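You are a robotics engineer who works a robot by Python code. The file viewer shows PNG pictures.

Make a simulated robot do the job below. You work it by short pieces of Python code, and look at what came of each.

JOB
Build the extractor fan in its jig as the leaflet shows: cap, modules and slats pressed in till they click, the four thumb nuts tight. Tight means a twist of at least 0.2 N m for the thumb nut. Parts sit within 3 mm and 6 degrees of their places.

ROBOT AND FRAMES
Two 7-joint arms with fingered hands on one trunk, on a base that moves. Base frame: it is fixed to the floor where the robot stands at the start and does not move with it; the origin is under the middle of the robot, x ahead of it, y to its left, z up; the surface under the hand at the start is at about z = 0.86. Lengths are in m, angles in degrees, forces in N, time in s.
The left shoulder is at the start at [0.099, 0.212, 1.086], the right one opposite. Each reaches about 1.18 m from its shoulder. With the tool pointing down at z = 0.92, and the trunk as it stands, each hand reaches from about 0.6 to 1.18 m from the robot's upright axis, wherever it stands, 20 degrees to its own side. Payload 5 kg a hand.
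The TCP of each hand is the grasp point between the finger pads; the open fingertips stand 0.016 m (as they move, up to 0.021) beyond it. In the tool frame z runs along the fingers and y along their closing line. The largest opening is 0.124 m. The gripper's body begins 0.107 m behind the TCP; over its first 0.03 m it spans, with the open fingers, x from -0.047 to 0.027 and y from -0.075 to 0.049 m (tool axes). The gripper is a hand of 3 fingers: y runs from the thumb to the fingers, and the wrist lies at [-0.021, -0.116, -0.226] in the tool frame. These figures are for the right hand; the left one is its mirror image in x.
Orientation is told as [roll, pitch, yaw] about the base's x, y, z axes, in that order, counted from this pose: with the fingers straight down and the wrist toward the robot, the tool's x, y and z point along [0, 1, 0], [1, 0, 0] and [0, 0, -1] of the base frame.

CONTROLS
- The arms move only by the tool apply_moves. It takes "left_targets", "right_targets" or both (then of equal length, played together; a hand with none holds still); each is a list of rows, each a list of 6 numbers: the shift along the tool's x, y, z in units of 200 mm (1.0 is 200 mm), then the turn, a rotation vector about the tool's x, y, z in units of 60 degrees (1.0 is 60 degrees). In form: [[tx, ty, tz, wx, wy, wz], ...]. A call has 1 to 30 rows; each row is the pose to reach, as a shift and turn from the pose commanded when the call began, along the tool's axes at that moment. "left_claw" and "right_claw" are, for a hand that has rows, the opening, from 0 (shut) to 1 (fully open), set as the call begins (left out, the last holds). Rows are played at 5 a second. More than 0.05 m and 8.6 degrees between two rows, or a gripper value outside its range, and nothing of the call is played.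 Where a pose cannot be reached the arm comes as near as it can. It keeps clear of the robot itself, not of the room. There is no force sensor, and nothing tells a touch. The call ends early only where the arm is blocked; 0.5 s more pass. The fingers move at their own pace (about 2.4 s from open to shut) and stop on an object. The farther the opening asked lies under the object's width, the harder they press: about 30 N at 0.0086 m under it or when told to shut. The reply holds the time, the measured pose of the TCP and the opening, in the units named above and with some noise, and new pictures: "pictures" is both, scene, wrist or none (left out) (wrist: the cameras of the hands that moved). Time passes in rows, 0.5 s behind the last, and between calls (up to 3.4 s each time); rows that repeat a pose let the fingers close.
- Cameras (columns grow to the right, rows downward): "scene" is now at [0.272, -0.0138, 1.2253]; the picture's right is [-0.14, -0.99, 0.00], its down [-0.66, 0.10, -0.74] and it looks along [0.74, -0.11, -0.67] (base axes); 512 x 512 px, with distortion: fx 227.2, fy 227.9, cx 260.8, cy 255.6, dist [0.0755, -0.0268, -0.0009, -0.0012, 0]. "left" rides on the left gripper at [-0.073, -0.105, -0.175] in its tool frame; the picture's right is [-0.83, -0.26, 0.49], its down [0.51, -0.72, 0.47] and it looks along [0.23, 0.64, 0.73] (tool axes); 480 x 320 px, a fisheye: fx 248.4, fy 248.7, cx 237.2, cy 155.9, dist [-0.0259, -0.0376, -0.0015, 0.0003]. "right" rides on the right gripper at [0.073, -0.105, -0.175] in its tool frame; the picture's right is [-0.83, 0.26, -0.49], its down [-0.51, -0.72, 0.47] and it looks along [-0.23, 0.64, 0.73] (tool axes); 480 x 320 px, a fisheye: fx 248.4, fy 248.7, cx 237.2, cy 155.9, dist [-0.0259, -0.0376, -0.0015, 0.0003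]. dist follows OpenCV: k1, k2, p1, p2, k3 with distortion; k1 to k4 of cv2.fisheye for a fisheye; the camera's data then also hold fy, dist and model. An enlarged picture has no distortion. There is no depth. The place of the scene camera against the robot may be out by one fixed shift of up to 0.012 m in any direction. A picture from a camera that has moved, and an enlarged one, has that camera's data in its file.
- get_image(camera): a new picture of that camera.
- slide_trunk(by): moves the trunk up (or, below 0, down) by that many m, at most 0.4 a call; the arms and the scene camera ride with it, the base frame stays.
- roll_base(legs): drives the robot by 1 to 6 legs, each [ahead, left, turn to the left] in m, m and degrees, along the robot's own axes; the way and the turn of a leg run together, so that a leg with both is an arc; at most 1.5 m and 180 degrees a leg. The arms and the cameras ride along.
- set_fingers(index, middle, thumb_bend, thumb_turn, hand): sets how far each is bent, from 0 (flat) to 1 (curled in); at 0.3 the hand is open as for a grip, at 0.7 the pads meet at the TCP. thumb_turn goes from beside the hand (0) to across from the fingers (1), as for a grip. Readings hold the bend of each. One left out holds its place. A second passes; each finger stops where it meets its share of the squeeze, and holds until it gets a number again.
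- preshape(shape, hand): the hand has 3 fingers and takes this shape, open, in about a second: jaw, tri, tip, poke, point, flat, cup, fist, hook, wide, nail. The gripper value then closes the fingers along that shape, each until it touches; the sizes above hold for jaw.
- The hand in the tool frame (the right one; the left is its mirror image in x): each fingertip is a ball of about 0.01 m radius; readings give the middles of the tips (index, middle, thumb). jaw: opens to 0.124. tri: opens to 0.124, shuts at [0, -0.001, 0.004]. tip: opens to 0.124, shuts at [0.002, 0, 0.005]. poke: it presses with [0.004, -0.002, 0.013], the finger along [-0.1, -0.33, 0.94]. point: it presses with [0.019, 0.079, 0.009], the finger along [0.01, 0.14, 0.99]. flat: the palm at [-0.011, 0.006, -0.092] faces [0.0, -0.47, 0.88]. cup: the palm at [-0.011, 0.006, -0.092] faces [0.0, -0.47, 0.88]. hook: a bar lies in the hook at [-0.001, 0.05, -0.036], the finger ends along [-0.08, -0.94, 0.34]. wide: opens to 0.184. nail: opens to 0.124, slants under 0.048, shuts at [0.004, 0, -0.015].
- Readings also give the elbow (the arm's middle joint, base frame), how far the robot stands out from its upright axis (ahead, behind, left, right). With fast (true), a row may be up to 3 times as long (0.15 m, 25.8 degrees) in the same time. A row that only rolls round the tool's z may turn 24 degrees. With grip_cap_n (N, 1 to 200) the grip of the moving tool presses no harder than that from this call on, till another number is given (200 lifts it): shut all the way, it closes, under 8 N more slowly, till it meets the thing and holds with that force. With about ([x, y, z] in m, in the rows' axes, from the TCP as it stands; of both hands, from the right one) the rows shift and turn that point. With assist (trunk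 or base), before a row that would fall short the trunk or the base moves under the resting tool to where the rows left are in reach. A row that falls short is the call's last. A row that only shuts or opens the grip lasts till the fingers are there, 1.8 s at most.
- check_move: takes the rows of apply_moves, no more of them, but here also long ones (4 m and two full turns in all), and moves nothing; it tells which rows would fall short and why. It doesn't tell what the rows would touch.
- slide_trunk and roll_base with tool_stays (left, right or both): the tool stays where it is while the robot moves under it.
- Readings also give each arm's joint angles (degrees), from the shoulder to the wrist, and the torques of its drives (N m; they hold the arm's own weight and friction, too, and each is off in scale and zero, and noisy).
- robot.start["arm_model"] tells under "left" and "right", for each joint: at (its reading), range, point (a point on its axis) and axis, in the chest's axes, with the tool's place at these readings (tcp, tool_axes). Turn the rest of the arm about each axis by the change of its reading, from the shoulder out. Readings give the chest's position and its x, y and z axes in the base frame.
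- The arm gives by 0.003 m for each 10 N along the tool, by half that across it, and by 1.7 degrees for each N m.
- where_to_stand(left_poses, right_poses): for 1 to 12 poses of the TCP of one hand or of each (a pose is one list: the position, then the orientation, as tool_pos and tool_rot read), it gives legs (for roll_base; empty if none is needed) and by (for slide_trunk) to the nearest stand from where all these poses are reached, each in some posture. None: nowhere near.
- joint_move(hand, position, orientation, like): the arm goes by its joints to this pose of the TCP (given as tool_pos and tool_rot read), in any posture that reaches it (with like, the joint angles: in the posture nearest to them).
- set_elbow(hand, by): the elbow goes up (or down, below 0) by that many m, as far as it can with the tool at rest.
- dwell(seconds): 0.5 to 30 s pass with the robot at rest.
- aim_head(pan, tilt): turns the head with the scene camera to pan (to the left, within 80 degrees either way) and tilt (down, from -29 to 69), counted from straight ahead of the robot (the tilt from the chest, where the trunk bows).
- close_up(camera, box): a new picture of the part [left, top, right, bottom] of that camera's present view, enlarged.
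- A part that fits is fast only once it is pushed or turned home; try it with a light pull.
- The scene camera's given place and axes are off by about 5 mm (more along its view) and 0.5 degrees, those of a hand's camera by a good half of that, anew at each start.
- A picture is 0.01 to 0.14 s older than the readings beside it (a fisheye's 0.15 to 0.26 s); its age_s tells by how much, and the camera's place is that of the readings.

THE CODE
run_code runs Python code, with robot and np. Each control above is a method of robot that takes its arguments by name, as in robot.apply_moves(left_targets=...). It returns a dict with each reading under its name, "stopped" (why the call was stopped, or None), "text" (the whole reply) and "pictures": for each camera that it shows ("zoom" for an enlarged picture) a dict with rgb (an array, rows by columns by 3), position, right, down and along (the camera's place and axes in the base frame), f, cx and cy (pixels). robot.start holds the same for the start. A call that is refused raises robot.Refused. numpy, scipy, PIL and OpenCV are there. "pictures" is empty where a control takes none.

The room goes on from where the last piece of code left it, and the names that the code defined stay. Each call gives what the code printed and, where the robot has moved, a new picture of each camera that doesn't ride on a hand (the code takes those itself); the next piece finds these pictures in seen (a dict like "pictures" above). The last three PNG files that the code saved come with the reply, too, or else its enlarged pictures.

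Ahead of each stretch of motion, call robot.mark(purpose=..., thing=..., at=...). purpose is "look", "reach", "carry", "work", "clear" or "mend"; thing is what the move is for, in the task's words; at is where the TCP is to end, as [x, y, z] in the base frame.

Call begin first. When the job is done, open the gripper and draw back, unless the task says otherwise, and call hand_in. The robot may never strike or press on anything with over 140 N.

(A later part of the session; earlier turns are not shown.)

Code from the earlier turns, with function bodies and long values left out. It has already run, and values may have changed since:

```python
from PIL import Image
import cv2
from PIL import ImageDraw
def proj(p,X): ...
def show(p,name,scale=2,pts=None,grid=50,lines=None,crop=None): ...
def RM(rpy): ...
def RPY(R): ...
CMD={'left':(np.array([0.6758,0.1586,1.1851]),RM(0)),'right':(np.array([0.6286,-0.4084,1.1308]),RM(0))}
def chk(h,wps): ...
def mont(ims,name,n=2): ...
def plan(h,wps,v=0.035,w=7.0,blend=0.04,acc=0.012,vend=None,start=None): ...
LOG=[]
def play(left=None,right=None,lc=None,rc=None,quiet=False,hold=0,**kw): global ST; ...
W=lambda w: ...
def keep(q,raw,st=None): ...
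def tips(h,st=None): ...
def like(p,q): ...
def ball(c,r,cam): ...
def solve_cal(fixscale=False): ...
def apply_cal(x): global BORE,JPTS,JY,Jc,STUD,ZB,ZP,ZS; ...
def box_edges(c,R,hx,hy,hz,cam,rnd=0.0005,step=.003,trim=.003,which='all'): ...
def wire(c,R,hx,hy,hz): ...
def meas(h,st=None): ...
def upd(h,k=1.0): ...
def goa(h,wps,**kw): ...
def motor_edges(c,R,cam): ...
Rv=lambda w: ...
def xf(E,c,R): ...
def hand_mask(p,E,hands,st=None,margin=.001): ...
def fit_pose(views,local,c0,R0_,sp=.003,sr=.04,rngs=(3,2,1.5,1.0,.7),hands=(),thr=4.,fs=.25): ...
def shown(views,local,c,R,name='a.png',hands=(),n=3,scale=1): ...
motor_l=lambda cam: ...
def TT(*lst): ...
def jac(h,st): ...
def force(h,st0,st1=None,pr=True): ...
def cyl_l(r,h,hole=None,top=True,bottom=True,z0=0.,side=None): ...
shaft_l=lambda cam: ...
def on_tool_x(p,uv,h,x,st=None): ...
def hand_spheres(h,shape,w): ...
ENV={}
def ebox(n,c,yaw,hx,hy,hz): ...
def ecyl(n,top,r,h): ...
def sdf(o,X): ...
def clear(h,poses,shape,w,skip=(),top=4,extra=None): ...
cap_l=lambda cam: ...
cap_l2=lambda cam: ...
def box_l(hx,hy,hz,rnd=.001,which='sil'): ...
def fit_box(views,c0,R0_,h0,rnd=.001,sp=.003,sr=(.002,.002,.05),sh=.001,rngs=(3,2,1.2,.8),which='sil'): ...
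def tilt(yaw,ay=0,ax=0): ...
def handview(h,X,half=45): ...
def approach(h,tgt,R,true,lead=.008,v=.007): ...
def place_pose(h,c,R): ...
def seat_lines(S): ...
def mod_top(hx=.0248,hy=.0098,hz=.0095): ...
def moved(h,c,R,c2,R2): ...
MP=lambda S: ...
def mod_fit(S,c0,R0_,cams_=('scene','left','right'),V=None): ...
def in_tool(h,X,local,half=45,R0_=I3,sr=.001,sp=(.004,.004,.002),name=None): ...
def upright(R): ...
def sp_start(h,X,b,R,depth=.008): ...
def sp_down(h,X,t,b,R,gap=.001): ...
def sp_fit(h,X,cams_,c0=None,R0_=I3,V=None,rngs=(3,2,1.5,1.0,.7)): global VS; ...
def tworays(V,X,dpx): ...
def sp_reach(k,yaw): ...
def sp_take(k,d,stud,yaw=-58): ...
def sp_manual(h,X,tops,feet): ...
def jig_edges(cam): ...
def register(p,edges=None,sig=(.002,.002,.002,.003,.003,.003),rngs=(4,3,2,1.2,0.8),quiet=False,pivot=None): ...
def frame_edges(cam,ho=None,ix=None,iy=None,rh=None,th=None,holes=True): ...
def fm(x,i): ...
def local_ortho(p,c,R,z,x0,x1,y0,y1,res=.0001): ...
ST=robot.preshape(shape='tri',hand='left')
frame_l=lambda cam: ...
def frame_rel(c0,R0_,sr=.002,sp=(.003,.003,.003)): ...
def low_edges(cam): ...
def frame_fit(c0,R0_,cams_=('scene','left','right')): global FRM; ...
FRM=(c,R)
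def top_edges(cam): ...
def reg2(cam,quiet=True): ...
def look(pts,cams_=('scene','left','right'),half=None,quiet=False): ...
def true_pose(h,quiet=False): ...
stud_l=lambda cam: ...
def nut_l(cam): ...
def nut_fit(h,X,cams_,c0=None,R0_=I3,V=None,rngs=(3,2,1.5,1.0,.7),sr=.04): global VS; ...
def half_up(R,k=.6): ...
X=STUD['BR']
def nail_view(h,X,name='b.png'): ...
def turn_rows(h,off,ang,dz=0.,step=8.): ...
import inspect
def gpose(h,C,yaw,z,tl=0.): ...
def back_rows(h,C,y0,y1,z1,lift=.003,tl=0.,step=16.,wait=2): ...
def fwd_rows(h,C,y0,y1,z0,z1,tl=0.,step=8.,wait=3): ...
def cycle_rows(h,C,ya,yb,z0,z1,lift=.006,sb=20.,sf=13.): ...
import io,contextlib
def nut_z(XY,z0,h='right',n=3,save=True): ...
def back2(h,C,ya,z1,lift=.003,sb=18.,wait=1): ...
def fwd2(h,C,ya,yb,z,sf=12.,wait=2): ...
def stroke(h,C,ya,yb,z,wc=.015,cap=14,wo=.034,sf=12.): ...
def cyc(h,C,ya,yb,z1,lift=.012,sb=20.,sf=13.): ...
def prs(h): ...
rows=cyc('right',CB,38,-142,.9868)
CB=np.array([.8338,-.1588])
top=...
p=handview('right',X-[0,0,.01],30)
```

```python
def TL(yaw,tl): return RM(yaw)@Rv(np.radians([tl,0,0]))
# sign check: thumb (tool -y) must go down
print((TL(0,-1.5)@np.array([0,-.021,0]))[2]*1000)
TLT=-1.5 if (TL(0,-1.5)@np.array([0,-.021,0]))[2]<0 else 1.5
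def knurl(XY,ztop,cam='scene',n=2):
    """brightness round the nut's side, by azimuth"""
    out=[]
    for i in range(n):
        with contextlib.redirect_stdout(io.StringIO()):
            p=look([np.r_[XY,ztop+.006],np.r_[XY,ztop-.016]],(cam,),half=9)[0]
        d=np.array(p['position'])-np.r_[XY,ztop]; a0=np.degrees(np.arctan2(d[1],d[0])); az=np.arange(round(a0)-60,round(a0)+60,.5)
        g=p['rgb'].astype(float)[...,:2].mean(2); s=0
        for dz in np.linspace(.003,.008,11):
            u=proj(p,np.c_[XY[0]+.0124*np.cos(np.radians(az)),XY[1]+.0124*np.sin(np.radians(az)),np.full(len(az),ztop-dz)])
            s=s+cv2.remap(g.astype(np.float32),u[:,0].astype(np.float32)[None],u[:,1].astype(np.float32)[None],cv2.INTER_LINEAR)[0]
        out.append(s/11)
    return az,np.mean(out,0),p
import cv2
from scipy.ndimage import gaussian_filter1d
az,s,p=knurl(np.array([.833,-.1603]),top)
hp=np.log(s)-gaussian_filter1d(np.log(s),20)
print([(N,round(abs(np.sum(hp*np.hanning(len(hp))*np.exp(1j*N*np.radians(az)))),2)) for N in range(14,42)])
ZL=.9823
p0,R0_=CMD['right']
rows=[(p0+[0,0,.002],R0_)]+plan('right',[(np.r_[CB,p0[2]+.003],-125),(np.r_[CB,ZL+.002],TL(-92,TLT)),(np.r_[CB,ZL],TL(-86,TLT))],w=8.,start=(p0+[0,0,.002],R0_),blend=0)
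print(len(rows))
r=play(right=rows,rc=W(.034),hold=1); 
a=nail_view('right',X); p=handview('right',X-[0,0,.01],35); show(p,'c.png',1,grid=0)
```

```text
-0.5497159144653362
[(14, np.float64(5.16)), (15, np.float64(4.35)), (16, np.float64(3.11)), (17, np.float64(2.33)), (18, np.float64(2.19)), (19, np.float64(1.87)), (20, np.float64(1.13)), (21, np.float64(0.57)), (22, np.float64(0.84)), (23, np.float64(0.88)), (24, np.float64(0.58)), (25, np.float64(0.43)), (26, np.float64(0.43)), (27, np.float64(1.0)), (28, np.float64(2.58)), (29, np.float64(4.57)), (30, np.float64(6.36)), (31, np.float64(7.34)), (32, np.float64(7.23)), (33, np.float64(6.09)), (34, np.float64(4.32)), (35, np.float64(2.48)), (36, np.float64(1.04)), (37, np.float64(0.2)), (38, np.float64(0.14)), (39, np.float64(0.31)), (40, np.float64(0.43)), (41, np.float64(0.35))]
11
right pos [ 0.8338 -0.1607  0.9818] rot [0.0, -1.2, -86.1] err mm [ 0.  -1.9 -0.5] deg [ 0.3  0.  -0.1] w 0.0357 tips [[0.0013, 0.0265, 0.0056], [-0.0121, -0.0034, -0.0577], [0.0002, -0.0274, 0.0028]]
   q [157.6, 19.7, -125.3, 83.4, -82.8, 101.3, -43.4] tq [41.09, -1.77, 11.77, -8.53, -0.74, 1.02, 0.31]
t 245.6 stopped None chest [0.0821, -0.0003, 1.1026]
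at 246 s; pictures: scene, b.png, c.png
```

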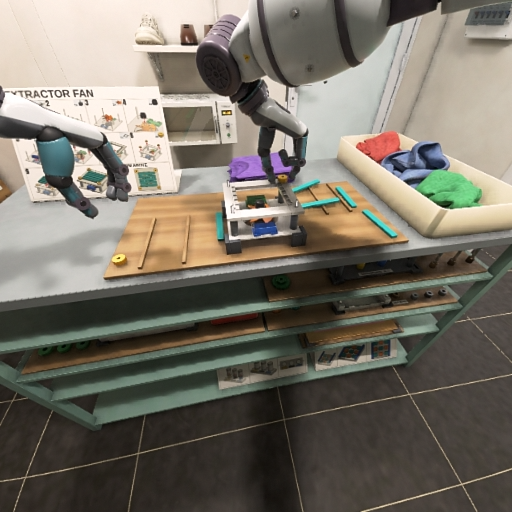

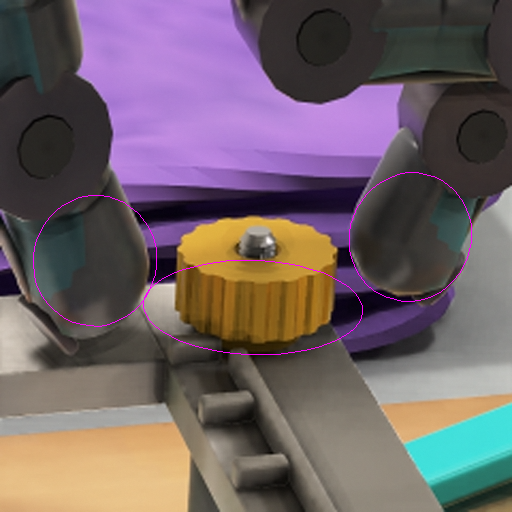

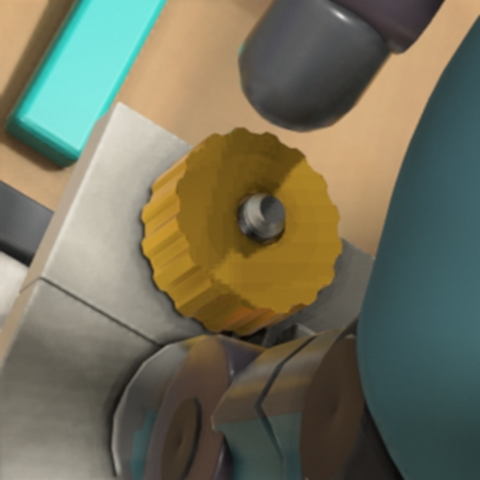

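```python
KP=[]
def kph(XY,ztop,cam='scene'):
    az,s,p=knurl(XY,ztop,cam); hp=np.log(s)-gaussian_filter1d(np.log(s),16); w=np.hanning(len(hp))
    f=lambda N:np.sum(hp*w*np.exp(1j*N*np.radians(az)))
    print('knurl phase16 %.1f (amp %.1f)  phase32 %.1f (amp %.1f)'%(np.degrees(np.angle(f(16)))/16%22.5,abs(f(16)),np.degrees(np.angle(f(32)))/32%11.25,abs(f(32))))
    KP.append(p); return az,hp
XY=np.array([.833,-.1603])
kph(XY,top); st0=ST
def trows(C,ya,yb,z,tl,step=7.):
    n=max(2,int(np.ceil((ya-yb)/step))+1); s=np.r_[0,np.cumsum(np.r_[.5,np.ones(n-2),.5])]; s/=s[-1]
    return [(np.r_[C,z],TL(ya+(yb-ya)*u,tl)) for u in s[1:]]
r=play(right=[CMD['right']]*4+trows(CB,-86,-120,ZL,TLT),rc=W(.010),grip_cap_n=25,hold=1); kph(XY,top)
top=nut_z(XY,top,save=False)
a=nail_view('right',X); p=handview('right',X-[0,0,.01],35); show(p,'c.png',1,grid=0)
```

```text
knurl phase16 14.6 (amp 2.1)  phase32 2.2 (amp 6.3)
right pos [ 0.8326 -0.1603  0.9879] rot [0.4, -1.5, -120.0] err mm [-1.2 -1.5  5.6] deg [-0.2 -0.3  0. ] w 0.0154 tips [[0.0032, 0.0095, 0.0024], [-0.0118, -0.0033, -0.0711], [-0.0004, -0.0108, 0.0003]]
   q [153.0, 15.0, -124.7, 68.0, -68.1, 113.9, -20.3] tq [37.09, -1.64, 8.83, -7.2, 0.24, -0.12, 0.19]
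t 248.9 stopped None chest [0.0817, 0.0002, 1.102]
knurl phase16 21.7 (amp 1.8)  phase32 10.6 (amp 6.8)
nut top above frame mm [13.68 13.68 13.68] y -0.1605
at 249 s; pictures: scene, b.png, c.png
```

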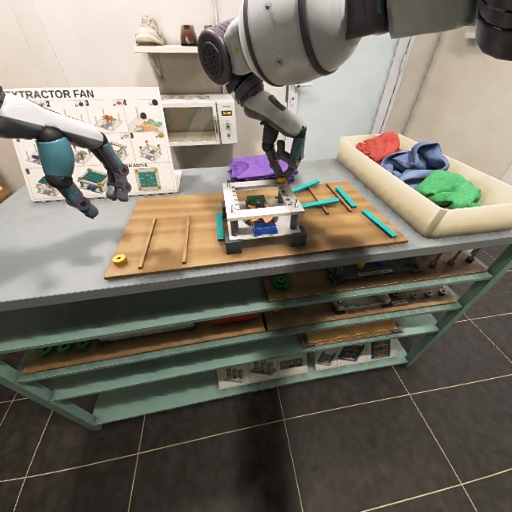

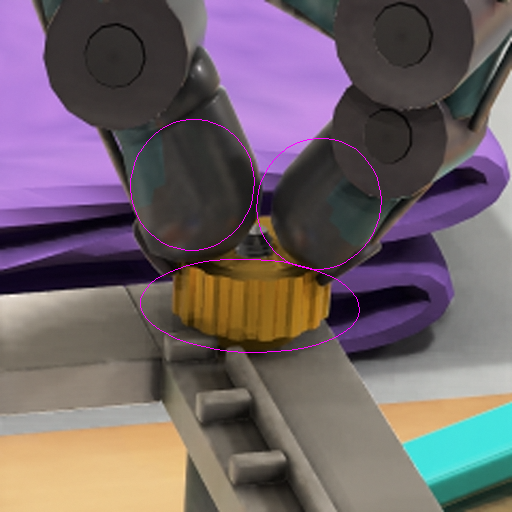

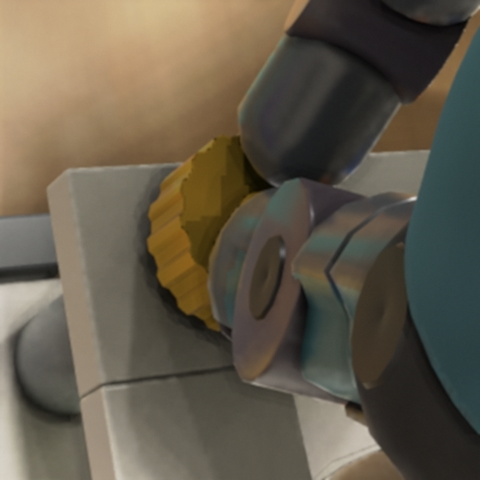

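```python
print({k:v for k,v in ENV.items() if 'fr' in k.lower()}); print(FRM)
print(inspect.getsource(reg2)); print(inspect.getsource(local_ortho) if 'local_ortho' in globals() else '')
print(chk('right',[(np.r_[CB,.982],TL(y,-6)) for y in (-124,-135,-145,-155,-165,-175)]))
```

```text
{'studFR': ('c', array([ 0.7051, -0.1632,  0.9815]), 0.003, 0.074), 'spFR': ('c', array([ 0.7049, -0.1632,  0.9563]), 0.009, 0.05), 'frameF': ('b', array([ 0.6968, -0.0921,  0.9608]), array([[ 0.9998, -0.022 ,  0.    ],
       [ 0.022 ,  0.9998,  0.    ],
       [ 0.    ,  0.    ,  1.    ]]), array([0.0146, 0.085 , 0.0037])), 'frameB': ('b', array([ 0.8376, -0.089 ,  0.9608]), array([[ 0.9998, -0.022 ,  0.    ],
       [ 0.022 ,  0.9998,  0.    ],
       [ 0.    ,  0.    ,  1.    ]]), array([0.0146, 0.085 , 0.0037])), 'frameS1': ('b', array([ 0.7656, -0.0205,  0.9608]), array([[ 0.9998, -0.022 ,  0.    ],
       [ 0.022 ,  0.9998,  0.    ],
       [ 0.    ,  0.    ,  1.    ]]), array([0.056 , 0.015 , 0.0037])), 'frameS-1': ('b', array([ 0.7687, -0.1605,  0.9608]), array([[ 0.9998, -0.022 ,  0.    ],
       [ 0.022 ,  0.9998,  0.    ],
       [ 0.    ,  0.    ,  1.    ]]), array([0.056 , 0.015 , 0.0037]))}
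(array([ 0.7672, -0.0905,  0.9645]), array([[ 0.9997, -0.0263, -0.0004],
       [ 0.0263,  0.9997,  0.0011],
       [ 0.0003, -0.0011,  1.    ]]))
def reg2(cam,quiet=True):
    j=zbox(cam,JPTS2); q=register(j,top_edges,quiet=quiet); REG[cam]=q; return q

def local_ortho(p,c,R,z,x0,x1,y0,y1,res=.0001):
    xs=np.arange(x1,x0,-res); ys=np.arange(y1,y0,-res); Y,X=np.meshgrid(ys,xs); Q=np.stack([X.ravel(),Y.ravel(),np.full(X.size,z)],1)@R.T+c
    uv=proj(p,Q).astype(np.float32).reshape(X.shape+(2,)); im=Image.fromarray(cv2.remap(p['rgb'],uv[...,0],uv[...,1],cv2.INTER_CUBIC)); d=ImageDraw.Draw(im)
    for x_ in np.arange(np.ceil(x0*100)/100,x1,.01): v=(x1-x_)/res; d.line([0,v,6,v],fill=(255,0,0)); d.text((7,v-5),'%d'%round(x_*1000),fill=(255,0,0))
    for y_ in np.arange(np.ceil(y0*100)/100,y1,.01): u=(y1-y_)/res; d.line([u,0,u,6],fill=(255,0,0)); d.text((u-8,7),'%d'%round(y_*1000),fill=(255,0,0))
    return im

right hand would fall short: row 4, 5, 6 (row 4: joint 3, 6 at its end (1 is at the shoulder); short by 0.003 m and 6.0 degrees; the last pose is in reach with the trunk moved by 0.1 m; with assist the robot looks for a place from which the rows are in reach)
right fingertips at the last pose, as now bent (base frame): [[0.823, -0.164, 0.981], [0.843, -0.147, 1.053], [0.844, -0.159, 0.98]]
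at 249 s; pictures: scene
```

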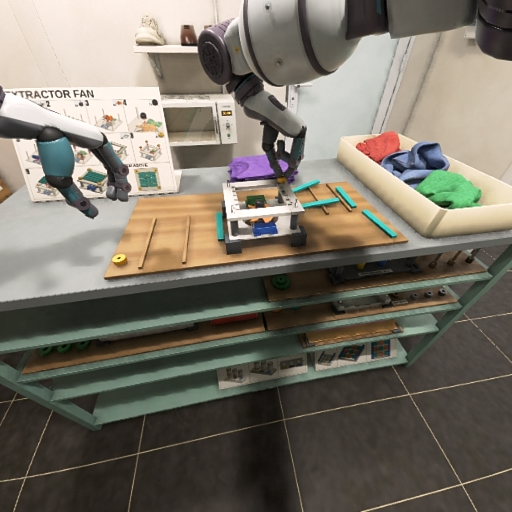

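```python
ZL2=.9795
p0,R0_=CMD['right']; p1=np.r_[CB,.988]
rows=[(p1,R0_),(p1,R0_)]+plan('right',[(np.r_[CB,.986],TL(-100,TLT)),(np.r_[CB,.983],TL(-84,TLT)),(np.r_[CB,ZL2],TL(-84,TLT))],w=8.,start=(p1,R0_),blend=0)
print(len(rows))
r=play(right=rows,rc=W(.033)); kph(XY,top)
a1=nail_view('right',X,None)
r=play(right=[CMD['right']]*4,rc=W(.010),grip_cap_n=20); kph(XY,top)
a2=nail_view('right',X,None); mont([a1,a2],'b.png',n=2)
p=handview('right',X-[0,0,.01],35); show(p,'c.png',1,grid=0)
```

```text
9
right pos [ 0.8328 -0.1608  0.9821] rot [0.0, -1.6, -83.9] err mm [-1.  -2.   2.6] deg [-0.1 -0.   0.1] w 0.0329 tips [[0.0009, 0.0274, 0.0051], [-0.0134, -0.0039, -0.057], [0.0, -0.028, 0.004]]
   q [156.8, 20.7, -124.0, 84.7, -85.0, 101.3, -44.3] tq [39.61, -1.24, 12.15, -8.36, -0.71, 1.02, 0.29]
t 251.2 stopped None chest [0.082, 0.0, 1.1037]
knurl phase16 0.4 (amp 1.9)  phase32 9.9 (amp 5.8)
right pos [ 0.8328 -0.1613  0.9825] rot [0.1, -1.5, -84.0] err mm [-1.  -2.5  3. ] deg [ 0.  -0.1  0. ] w 0.0149 tips [[0.003, 0.015, 0.0055], [-0.0127, -0.0037, -0.0703], [-0.0011, -0.0168, 0.0032]]
   q [156.9, 20.7, -124.0, 84.6, -84.9, 101.3, -44.3] tq [38.89, -1.82, 11.39, -7.4, -0.46, 0.76, 0.24]
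t 253.3 stopped None chest [0.0819, -0.0001, 1.1037]
knurl phase16 17.6 (amp 3.8)  phase32 4.6 (amp 4.2)
at 253 s; pictures: scene, b.png, c.png
```

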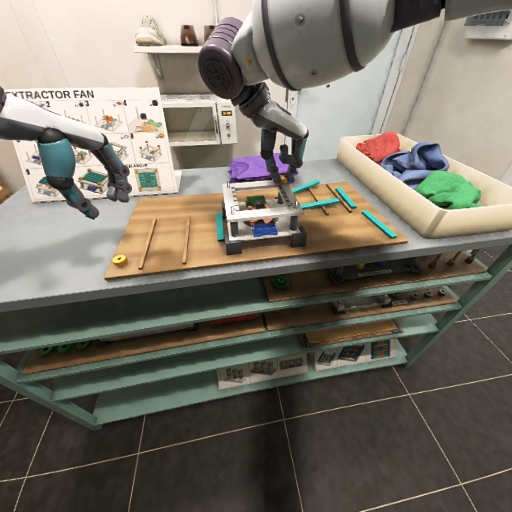

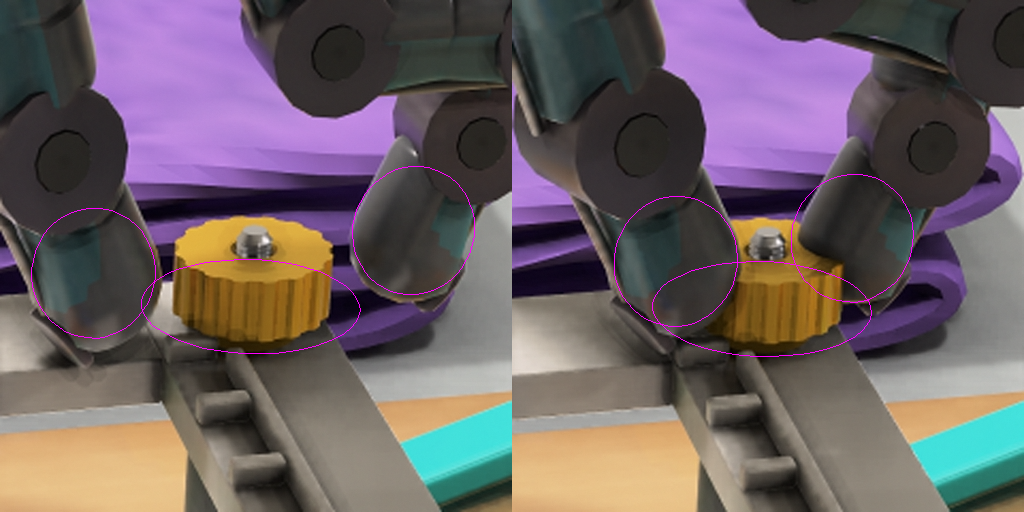

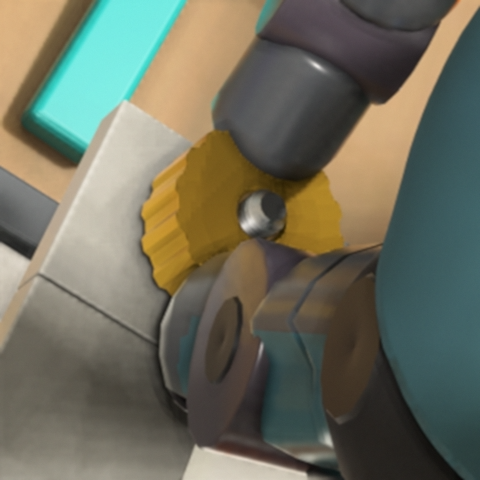

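```python
def unwrap(XY,ztop,cam,a0,a1,name=None):
    with contextlib.redirect_stdout(io.StringIO()):
        p=look([np.r_[XY,ztop+.006],np.r_[XY,ztop-.016]],(cam,),half=9 if cam=='scene' else 25)[0]
    az=np.arange(a0,a1,.25); dz=np.arange(-.002,.0115,.0001); A,D=np.meshgrid(np.radians(az),dz)
    u=proj(p,np.c_[XY[0]+.0124*np.cos(A).ravel(),XY[1]+.0124*np.sin(A).ravel(),ztop-D.ravel()]).astype(np.float32).reshape(A.shape+(2,))
    im=cv2.remap(p['rgb'],u[...,0],u[...,1],cv2.INTER_CUBIC).astype(float); im=np.clip(im*1.0/np.percentile(im[...,0],90)*220,0,255).astype(np.uint8)
    im=Image.fromarray(im); d=ImageDraw.Draw(im)
    for a in range(int(np.ceil(a0/22.5)),int(a1/22.5)+1): x=(a*22.5-a0)*4; d.line([x,0,x,12],fill=(255,0,255)); d.line([x,125,x,135],fill=(255,0,255))
    return im
def stack(ims,name):
    Wd=max(i.size[0] for i in ims); H=sum(i.size[1]+3 for i in ims); o=Image.new('RGB',(Wd,H)); y=0
    for i in ims: o.paste(i,(0,y)); y+=i.size[1]+3
    o.save(name)
UW=[unwrap(XY,top,'scene',100,235)]
for ya,yb in((-84,-96),):
    r=play(right=trows(CB,ya,yb,ZL2,TLT,step=5.),quiet=True); prs('right'); UW.append(unwrap(XY,top,'scene',100,235))
stack(UW,'a.png'); a=nail_view('right',X); p=handview('right',X-[0,0,.01],35); show(p,'c.png',1,grid=0)
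```

```text
t 254.6 err [-1.3 -3.1  1.7] [-0.1, -1.4, -96.1] w 0.0128 tips [[3.0, 15.0, 5.5], [-3.5, -18.2, 3.5]]
at 255 s; pictures: scene, a.png, b.png, c.png
```

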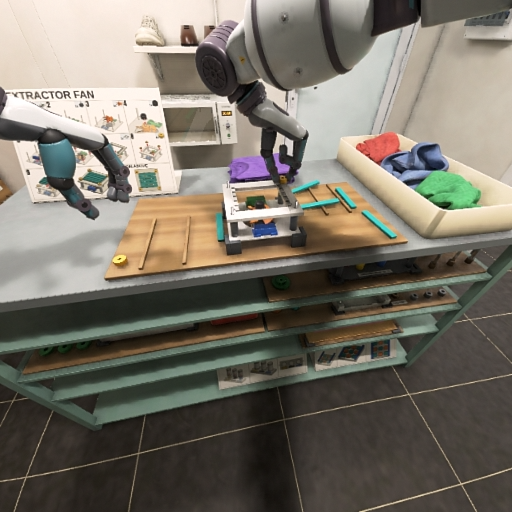

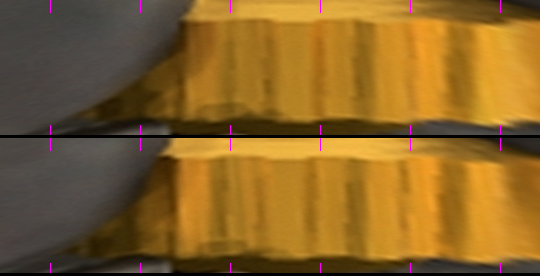

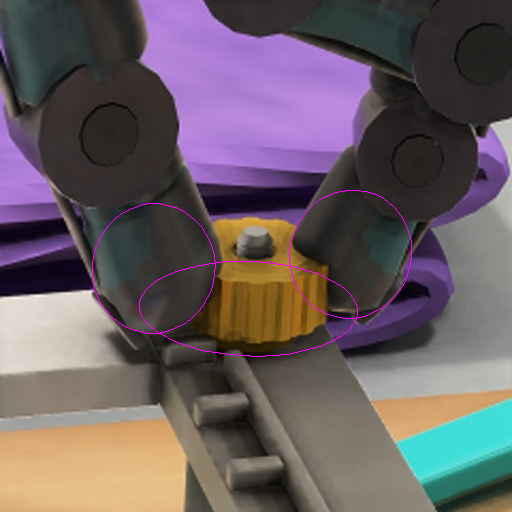

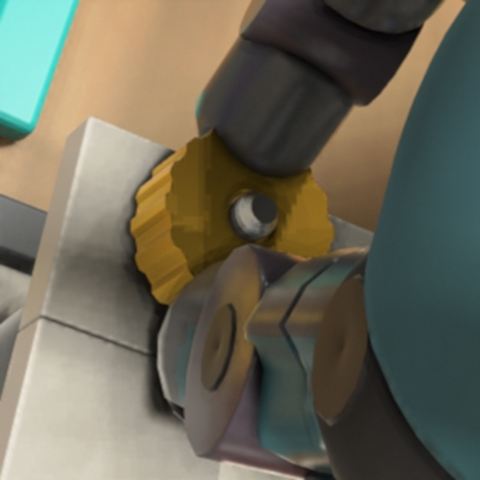

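```python
for ya,yb in((-96,-111),(-111,-125)):
    r=play(right=trows(CB,ya,yb,ZL2,TLT,step=5.),quiet=True); prs('right'); UW.append(unwrap(XY,top,'scene',100,235)); print(r['right_joint torques'])
stack(UW,'a.png'); a=nail_view('right',X); p=handview('right',X-[0,0,.01],35); show(p,'c.png',1,grid=0)
top=nut_z(XY,top,save=False)
```

```text
t 256.0 err [-1.1 -1.4  0.7] [-0.1, -1.4, -111.0] w 0.0136 tips [[3.0, 15.0, 5.5], [-3.3, -16.9, 1.8]]
[39.91, -2.65, 10.69, -7.06, 0.53, 0.6, 0.21]
t 257.4 err [-0.3 -1.6  1.9] [0.2, -1.3, -125.1] w 0.0127 tips [[3.0, 15.3, 5.0], [-1.9, -17.4, 3.7]]
[40.84, -1.82, 9.87, -7.4, 0.34, 0.68, 0.1]
nut top above frame mm [13.58 13.6  13.58] y -0.1609
at 257 s; pictures: scene, a.png, b.png, c.png
```

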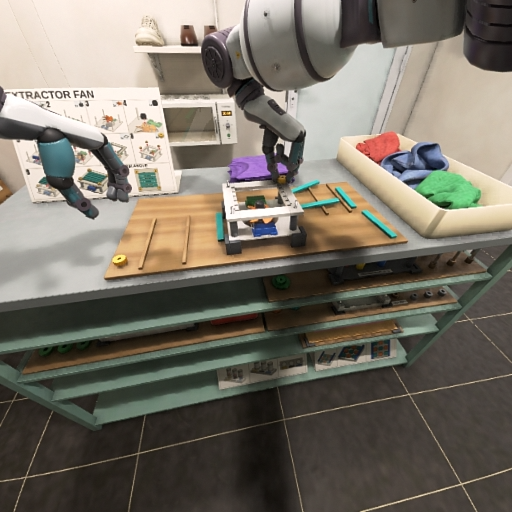

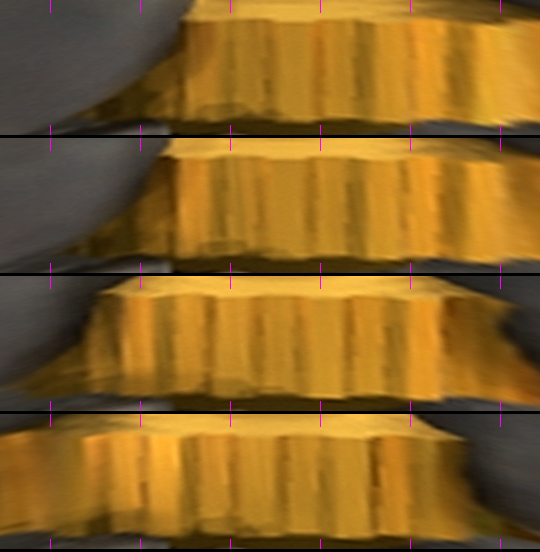

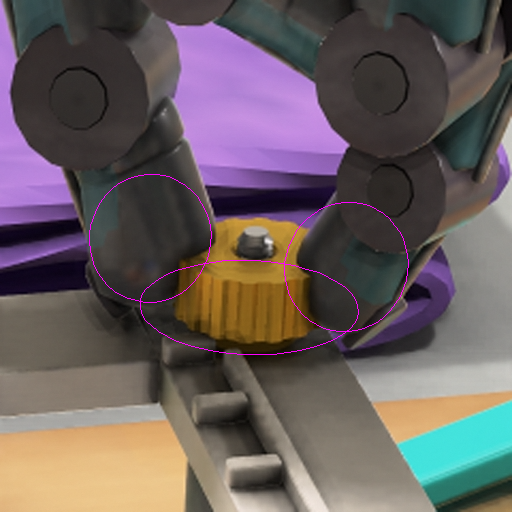

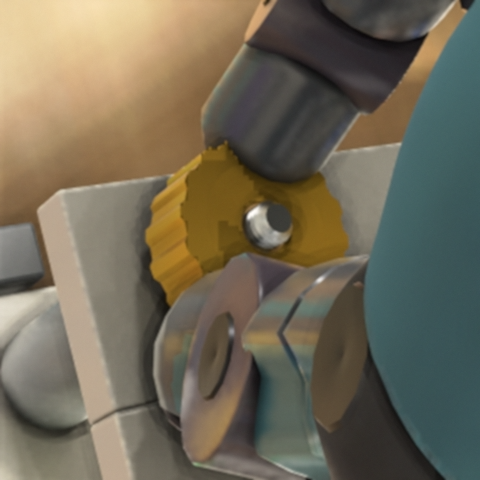

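```python
UW=UW[-1:]
rows=[(np.r_[CB,ZL2+.001],TL(-128,TLT))]+trows(CB,-128,-141,ZL2+.0015,TLT,step=5.)
r=play(right=rows,quiet=True); prs('right'); UW.append(unwrap(XY,top,'scene',100,235)); print(r['right_joint torques'])
stack(UW,'a.png'); a=nail_view('right',X); p=handview('right',X-[0,0,.01],35); show(p,'c.png',1,grid=0)
top=nut_z(XY,top,save=False)
```

```text
t 259.0 err [-1.5  0.3  1.4] [0.1, -1.5, -140.8] w 0.0097 tips [[2.3, 16.3, 5.5], [-1.8, -17.9, 3.7]]
[44.87, 1.21, 7.95, -10.93, -0.65, 1.4, 0.34]
nut top above frame mm [13.56 13.56 13.56] y -0.1607
at 259 s; pictures: scene, a.png, b.png, c.png
```

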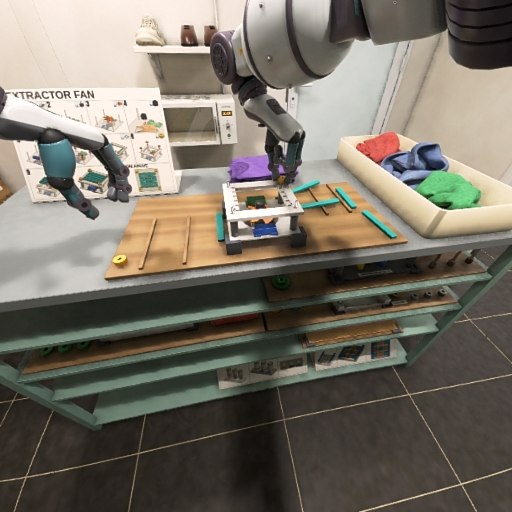

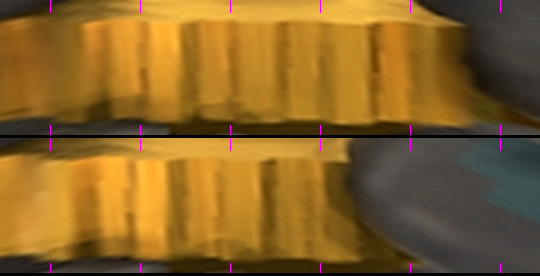

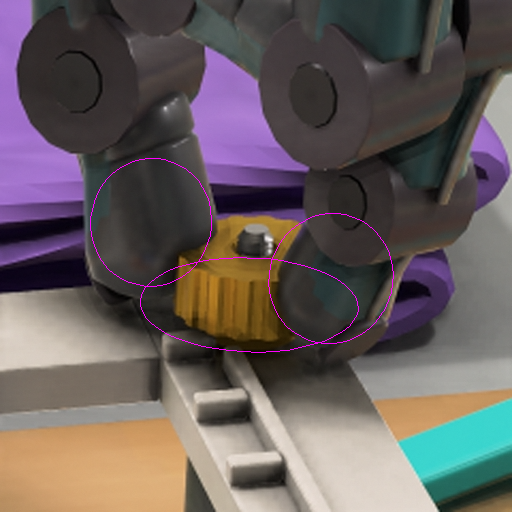

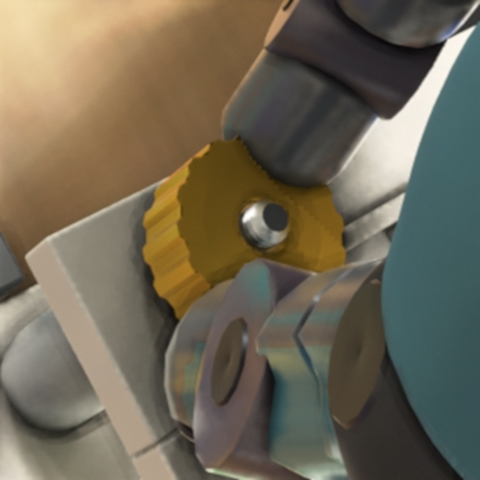

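```python
def polar(p,c,a0=0,a1=360,r0=.0095,r1=.015):
    az=np.arange(a0,a1,.5); rr=np.arange(r0,r1,.00005); A,Rr=np.meshgrid(np.radians(az),rr)
    u=proj(p,np.c_[c[0]+(Rr*np.cos(A)).ravel(),c[1]+(Rr*np.sin(A)).ravel(),np.full(A.size,c[2])]).astype(np.float32).reshape(A.shape+(2,))
    return az,rr,cv2.remap(p['rgb'],u[...,0],u[...,1],cv2.INTER_CUBIC)
ims=[]
for cam in ('scene','right'):
    with contextlib.redirect_stdout(io.StringIO()):
        q=look([np.r_[XY,top+.006],np.r_[XY,top-.016]],(cam,),half=9 if cam=='scene' else 25)[0]
    az,rr,im=polar(q,np.r_[XY,top]); im=np.clip(im*1.4,0,255).astype(np.uint8); I=Image.fromarray(im).resize((1440,220),Image.BICUBIC); d=ImageDraw.Draw(I)
    for a in range(16): d.line([a*90,0,a*90,12],fill=(255,0,255)); d.text((a*90+2,0),'%d'%(a*22.5),fill=(255,255,255))
    ims.append(I)
ims+= [u.resize((1080,270),Image.BICUBIC) for u in UW]
stack(ims,'a.png')
```

```text
at 259 s; pictures: a.png
```

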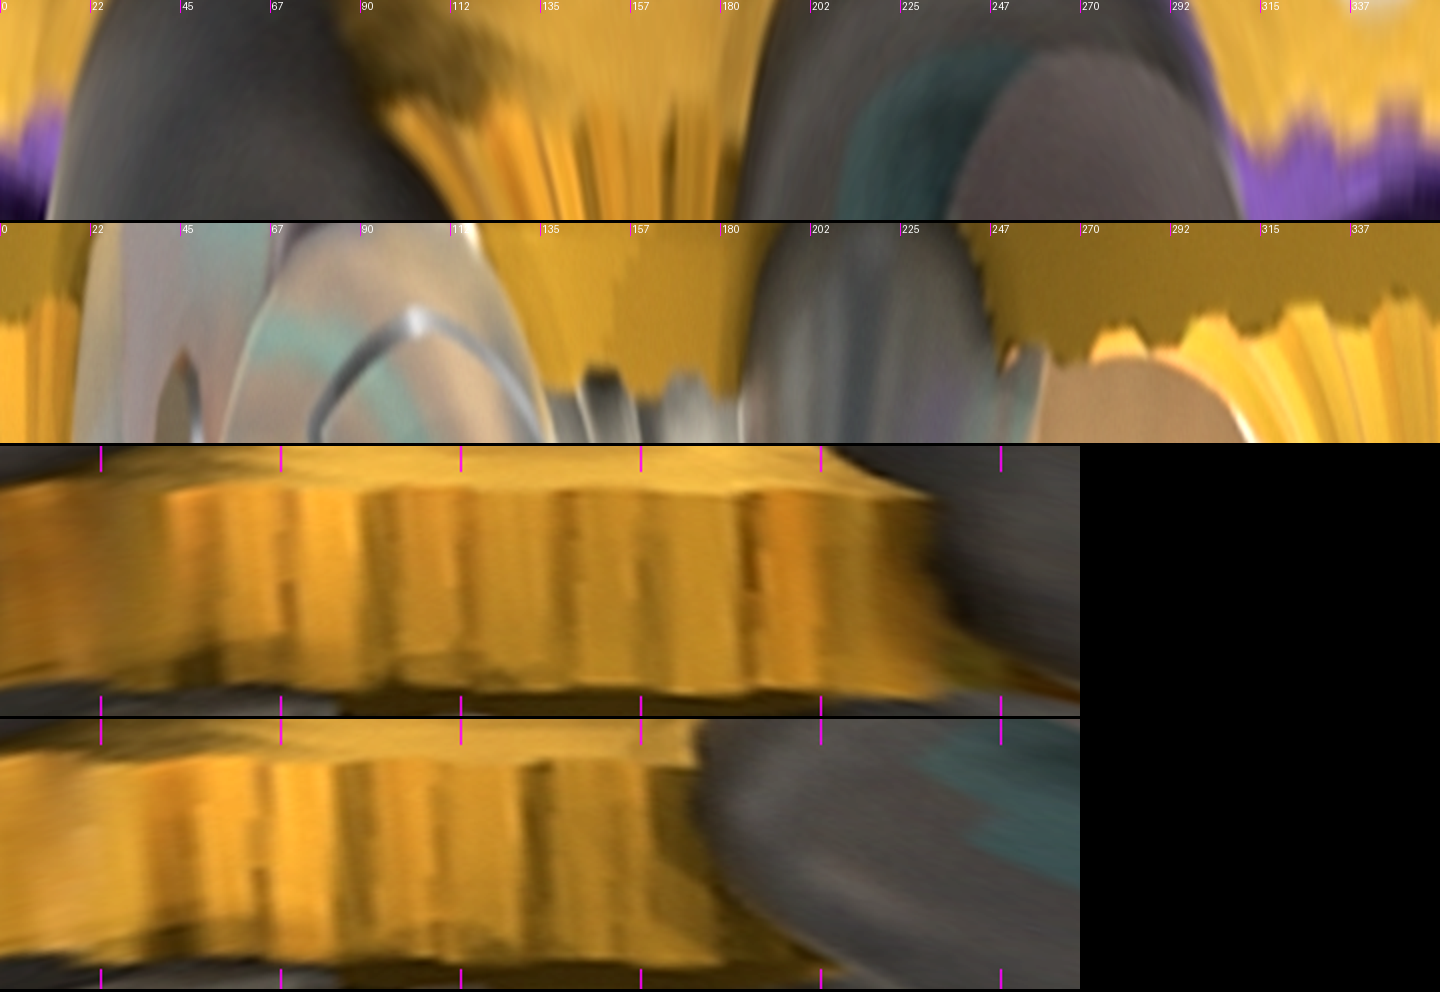

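```python
for c_,l in LOG:
    if 'right' in c_ and l.get('right_shape')=='tip':
        t=np.array(l['right_fingertips'])*1000
        print(l['clock'],'w %.1f'%(l['right_width']*1000),'gap %.1f'%(t[0,1]-t[2,1]),t[0].round(1),t[2].round(1),l['right_bend'],'z',l['right_tool_pos'][2],'cmd %.4f'%c_['right'][0][2],l['right_tool_rot'][2])
```

```text
641 cmd 0.9627 -58.0
41.8 w 17.9 gap 37.8 [ 3.4 18.1  4.6] [  1.  -19.7   3.2] [0.64, 1.0, 0.64, 1.0] z 0.952 cmd 0.9497 -57.9
42.9 w 15.6 gap 34.3 [ 3.5 14.8  4.3] [ -3.8 -19.5   2.9] [0.67, 1.0, 0.64, 1.0] z 0.9519 cmd 0.9437 -57.7
44.3 w 17.9 gap 34.8 [ 2.6 17.1  5. ] [  4.8 -17.7   2.6] [0.65, 1.0, 0.65, 1.0] z 0.9552 cmd 0.9557 -57.8
45.2 w 16.8 gap 34.8 [ 2.6 17.1  5. ] [  4.8 -17.7   2.6] [0.65, 1.0, 0.65, 1.0] z 0.9573 cmd 0.9587 -57.9
46.4 w 16.7 gap 35.3 [ 2.6 17.1  5. ] [  3.4 -18.2   2.5] [0.64, 1.0, 0.65, 1.0] z 0.9555 cmd 0.9539 -57.9
48.0 w 35.1 gap 56.5 [ 0.9 27.9  5.3] [ -0.4 -28.6   3.8] [0.58, 0.94, 0.59, 1.0] z 0.9536 cmd 0.9539 -58.0
52.5 w 31.8 gap 54.5 [-0.2 26.9  4.5] [  0.1 -27.6   2.8] [0.58, 0.93, 0.6, 1.0] z 0.9152 cmd 0.9143 -25.4
53.7 w 31.8 gap 54.5 [-0.2 26.9  4.5] [  0.1 -27.6   2.8] [0.58, 0.93, 0.6, 1.0] z 0.8935 cmd 0.8921 -25.4
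55.0 w 15.9 gap 33.1 [ 1.8 16.5  5. ] [  0.9 -16.6   2.3] [0.65, 0.96, 0.65, 1.0] z 0.8911 cmd 0.8908 -25.4
74.5 w 15.3 gap 33.6 [ 3.1 16.7  5.4] [  0.9 -16.9   2.5] [0.64, 1.0, 0.65, 1.0] z 0.9336 cmd 0.9331 -0.9
75.5 w 15.3 gap 33.6 [ 3.1 16.7  5.4] [  0.9 -16.9   2.5] [0.64, 1.0, 0.65, 1.0] z 0.9288 cmd 0.9289 -1.4
76.6 w 15.3 gap 33.6 [ 3.1 16.7  5.4] [  0.9 -16.9   2.5] [0.64, 1.0, 0.65, 1.0] z 0.9261 cmd 0.9258 -0.5
78.0 w 16.1 gap 33.6 [ 3.1 16.7  5.4] [  0.9 -16.9   2.5] [0.65, 1.0, 0.65, 1.0] z 0.9234 cmd 0.9123 -0.6
79.2 w 15.6 gap 33.8 [ 2.1 16.9  5.4] [  0.3 -16.9   3. ] [0.64, 1.0, 0.65, 1.0] z 0.9259 cmd 0.9273 -0.6
80.0 w 15.5 gap 33.8 [ 2.1 16.9  5.4] [  0.3 -16.9   3. ] [0.64, 1.0, 0.65, 1.0] z 0.9272 cmd 0.9298 -0.6
80.7 w 15.6 gap 33.8 [ 2.1 16.9  5.4] [  0.3 -16.9   3. ] [0.64, 1.0, 0.65, 1.0] z 0.9251 cmd 0.9253 -0.7
82.2 w 29.5 gap 48.7 [ 0.5 23.9  4.5] [  0.4 -24.8   2.8] [0.6, 0.95, 0.6, 1.0] z 0.9249 cmd 0.9253 -0.6
86.6 w 32.2 gap 51.8 [ 2.1 24.6  5.2] [  0.4 -27.2   2.5] [0.59, 0.93, 0.6, 1.0] z 0.9479 cmd 0.9471 -58.2
87.6 w 32.2 gap 51.8 [ 2.1 24.6  5.2] [  0.4 -27.2   2.5] [0.59, 0.93, 0.6, 1.0] z 0.9372 cmd 0.9352 -58.2
89.0 w 32.2 gap 51.8 [ 2.1 24.6  5.2] [  0.4 -27.2   2.5] [0.59, 0.93, 0.6, 1.0] z 0.9179 cmd 0.9168 -58.2
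91.6 w 32.2 gap 51.8 [ 2.1 24.6  5.2] [  0.4 -27.2   2.5] [0.59, 0.93, 0.6, 1.0] z 0.9174 cmd 0.9168 -58.2
93.1 w 16.6 gap 33.7 [ 2.5 15.9  5.4] [  0.  -17.8   2.5] [0.66, 0.97, 0.64, 1.0] z 0.9172 cmd 0.9168 -58.2
102.1 w 16.5 gap 34.0 [ 2.5 15.9  5.4] [ -0.8 -18.1   3. ] [0.66, 1.0, 0.64, 1.0] z 1.0315 cmd 1.0308 -58.2
103.7 w 16.9 gap 34.0 [ 2.5 15.9  5.4] [ -0.8 -18.1   3. ] [0.66, 1.0, 0.64, 1.0] z 1.0135 cmd 1.0141 -58.2
105.3 w 17.0 gap 32.9 [ 2.5 15.9  5.4] [ -0.5 -17.    3. ] [0.66, 1.0, 0.64, 1.0] z 0.9491 cmd 0.9513 -58.1
106.8 w 32.6 gap 53.8 [ 1.9 26.5  4.8] [  0.3 -27.3   3.8] [0.59, 0.95, 0.6, 1.0] z 0.9491 cmd 0.9513 -58.3
110.8 w 32.4 gap 53.4 [ 1.9 26.5  4.8] [  0.2 -26.9   3.9] [0.59, 0.93, 0.6, 1.0] z 0.9203 cmd 0.9192 -32.0
111.3 w 32.4 gap 53.4 [ 1.9 26.5  4.8] [  0.2 -26.9   3.9] [0.59, 0.93, 0.6, 1.0] z 0.9194 cmd 0.9194 -32.0
112.8 w 13.2 gap 33.0 [ 3.4 14.8  4.5] [ -1.8 -18.2   2.7] [0.66, 0.97, 0.65, 1.0] z 0.9195 cmd 0.9194 -32.1
116.3 w 13.1 gap 33.1 [ 3.4 14.8  4.5] [  1.2 -18.3   3. ] [0.66, 1.0, 0.65, 1.0] z 1.0331 cmd 1.0323 -57.7
117.6 w 14.4 gap 31.3 [ 2.7 13.6  4.8] [ -1.  -17.7   2.7] [0.67, 1.0, 0.65, 1.0] z 1.0183 cmd 1.0175 -58.2
119.5 w 14.7 gap 31.3 [ 2.7 13.6  4.8] [ -1.  -17.7   2.7] [0.66, 1.0, 0.65, 1.0] z 0.9526 cmd 0.9541 -58.2
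121.2 w 32.8 gap 52.8 [ 2.3 25.4  4.8] [ -0.3 -27.4   2.8] [0.59, 0.94, 0.59, 1.0] z 0.9524 cmd 0.9541 -58.2
125.0 w 32.8 gap 52.8 [ 2.3 25.4  4.8] [ -0.3 -27.4   2.8] [0.59, 0.93, 0.59, 1.0] z 0.9205 cmd 0.9194 -57.9
125.4 w 32.8 gap 52.8 [ 2.3 25.4  4.8] [ -0.3 -27.4   2.8] [0.59, 0.93, 0.59, 1.0] z 0.9193 cmd 0.9183 -57.9
126.5 w 18.0 gap 35.6 [ 3.3 16.2  4.9] [ -0.5 -19.4   2.7] [0.65, 0.93, 0.64, 1.0] z 0.92 cmd 0.9183 -57.9
129.5 w 16.5 gap 31.7 [ 3.6 14.7  5.1] [ -0.1 -17.    3.1] [0.66, 1.0, 0.65, 1.0] z 1.032 cmd 1.0323 -57.9
130.8 w 16.5 gap 31.7 [ 3.6 14.7  5.1] [ -0.1 -17.    3.1] [0.66, 1.0, 0.65, 1.0] z 1.0179 cmd 1.0183 -57.9
132.8 w 17.6 gap 31.8 [ 3.6 14.7  5.1] [  0.4 -17.1   2.2] [0.66, 1.0, 0.64, 1.0] z 0.9562 cmd 0.9547 -58.0
134.6 w 35.6 gap 55.2 [ 0.3 27.3  5.3] [ -0.7 -27.9   4.4] [0.58, 0.93, 0.59, 1.0] z 0.9561 cmd 0.9547 -58.0
140.0 w 37.2 gap 58.6 [ 1.5 29.2  4.5] [  0.1 -29.4   4.1] [0.57, 0.93, 0.58, 1.0] z 0.9079 cmd 0.9060 -104.9
141.5 w 37.6 gap 58.6 [ 1.5 29.2  4.5] [  0.1 -29.4   4.1] [0.57, 0.93, 0.58, 1.0] z 0.8898 cmd 0.8888 -104.9
142.5 w 37.7 gap 57.1 [ 0.7 27.7  5. ] [  0.1 -29.4   4.1] [0.57, 0.93, 0.58, 1.0] z 0.8893 cmd 0.8878 -104.9
143.8 w 22.1 gap 40.2 [ 2.3 20.   5.1] [  0.  -20.2   2.6] [0.62, 0.96, 0.63, 1.0] z 0.8894 cmd 0.8878 -104.9
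149.1 w 21.4 gap 39.5 [ 2.3 20.   5.1] [  1.4 -19.5   2.6] [0.62, 1.0, 0.63, 1.0] z 1.0303 cmd 1.0300 21.8
163.5 w 22.2 gap 36.3 [ 1.8 17.8  5.1] [  1.3 -18.5   2. ] [0.64, 1.0, 0.63, 1.0] z 1.001 cmd 1.0022 20.3
164.4 w 22.3 gap 36.3 [ 1.8 17.8  5.1] [  1.3 -18.5   2. ] [0.64, 1.0, 0.63, 1.0] z 0.9992 cmd 0.9990 20.2
165.8 w 22.2 gap 36.3 [ 1.8 17.8  5.1] [  1.3 -18.5   2. ] [0.64, 1.0, 0.63, 1.0] z 0.9918 cmd 0.9920 20.2
167.2 w 21.7 gap 36.5 [ 2.  17.8  4.7] [ -1.  -18.7   2.4] [0.64, 1.0, 0.63, 1.0] z 0.9837 cmd 0.9840 20.2
169.3 w 33.9 gap 53.8 [ 2.2 26.6  5.3] [  0.  -27.2   4.1] [0.59, 0.93, 0.6, 1.0] z 0.9891 cmd 0.9875 29.9
169.8 w 33.9 gap 53.8 [ 2.2 26.6  5.3] [  0.  -27.2   4.1] [0.59, 0.93, 0.6, 1.0] z 0.9848 cmd 0.9853 29.8
171.1 w 19.4 gap 39.0 [ 2.2 19.4  4.6] [ -0.3 -19.6   2.6] [0.62, 0.97, 0.64, 1.0] z 0.9843 cmd 0.9853 29.6
172.8 w 28.8 gap 49.5 [ 1.6 25.2  5.1] [ -0.8 -24.3   3. ] [0.59, 0.93, 0.6, 1.0] z 0.9845 cmd 0.9869 29.9
174.1 w 19.2 gap 37.8 [ 2.9 18.4  4.4] [ -0.4 -19.4   3.2] [0.63, 0.97, 0.63, 1.0] z 0.9841 cmd 0.9869 29.6
179.0 w 18.2 gap 38.8 [ 2.  17.9  5.5] [  0.4 -20.9   3. ] [0.63, 1.0, 0.63, 1.0] z 0.9868 cmd 0.9869 -135.1
183.8 w 36.3 gap 55.3 [ 1.1 26.6  4.5] [ -0.3 -28.7   3.7] [0.58, 0.93, 0.59, 1.0] z 0.9859 cmd 0.9869 30.2
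190.2 w 18.3 gap 22.3 [ 4.  10.7  2.4] [  1.1 -11.6   0.8] [0.7, 1.0, 0.65, 1.0] z 0.9919 cmd 0.9864 -139.9
196.1 w 16.2 gap 39.4 [ 1.6 19.4  5.4] [ -1.6 -20.    3.6] [0.63, 0.93, 0.65, 1.0] z 0.9911 cmd 0.9894 -142.2
200.2 w 33.6 gap 54.1 [ 0.1 26.6  5.2] [  0.2 -27.5   2.4] [0.58, 0.93, 0.58, 1.0] z 0.9866 cmd 0.9864 38.0
204.9 w 19.6 gap 23.5 [ 4.  10.5  2.7] [  0.9 -13.    1.2] [0.7, 1.0, 0.64, 1.0] z 0.9922 cmd 0.9864 -142.1
211.2 w 16.1 gap 38.5 [ 2.  18.4  4.2] [ -0.9 -20.1   3.6] [0.64, 0.93, 0.65, 1.0] z 0.9888 cmd 0.9868 -142.1
217.7 w 12.0 gap 33.3 [ 2.1 16.5  5.7] [ -0.8 -16.8   3.9] [0.64, 0.93, 0.66, 1.0] z 0.9913 cmd 0.9875 -141.9
224.0 w 12.4 gap 33.7 [ 2.3 15.4  4.9] [ -1.6 -18.3   3.6] [0.65, 0.93, 0.66, 1.0] z 0.9905 cmd 0.9870 -142.0
230.3 w 12.5 gap 33.1 [ 2.3 15.4  4.9] [ -0.3 -17.7   3.7] [0.65, 0.93, 0.66, 1.0] z 0.9904 cmd 0.9866 -141.9
236.5 w 13.1 gap 33.9 [ 2.3 15.4  4.9] [  0.4 -18.5   3.6] [0.65, 0.93, 0.65, 1.0] z 0.9898 cmd 0.9864 -141.7
242.7 w 14.7 gap 32.8 [ 3.3 15.4  5. ] [  0.1 -17.4   3. ] [0.65, 0.93, 0.65, 1.0] z 0.9896 cmd 0.9859 -142.0
245.6 w 35.7 gap 53.9 [ 1.3 26.5  5.6] [  0.2 -27.4   2.8] [0.58, 0.93, 0.58, 1.0] z 0.9818 cmd 0.9823 -86.1
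248.9 w 15.4 gap 20.3 [3.2 9.5 2.4] [ -0.4 -10.8   0.3] [0.7, 1.0, 0.66, 1.0] z 0.9879 cmd 0.9823 -120.0
251.2 w 32.9 gap 55.4 [ 0.9 27.4  5.1] [  0. -28.   4.] [0.58, 0.93, 0.59, 1.0] z 0.9821 cmd 0.9795 -83.9
253.3 w 14.9 gap 31.8 [ 3.  15.   5.5] [ -1.1 -16.8   3.2] [0.66, 1.0, 0.65, 1.0] z 0.9825 cmd 0.9795 -84.0
254.6 w 12.8 gap 33.2 [ 3.  15.   5.5] [ -3.5 -18.2   3.5] [0.66, 1.0, 0.65, 1.0] z 0.9812 cmd 0.9795 -96.1
256.0 w 13.6 gap 31.9 [ 3.  15.   5.5] [ -3.3 -16.9   1.8] [0.65, 1.0, 0.65, 1.0] z 0.9802 cmd 0.9795 -111.0
257.4 w 12.7 gap 32.7 [ 3.  15.3  5. ] [ -1.9 -17.4   3.7] [0.65, 1.0, 0.65, 1.0] z 0.9814 cmd 0.9795 -125.1
259.0 w 9.7 gap 34.2 [ 2.3 16.3  5.5] [ -1.8 -17.9   3.7] [0.64, 0.99, 0.66, 1.0] z 0.9824 cmd 0.9810 -140.8
at 259 s; pictures: none, as the robot has not moved
```

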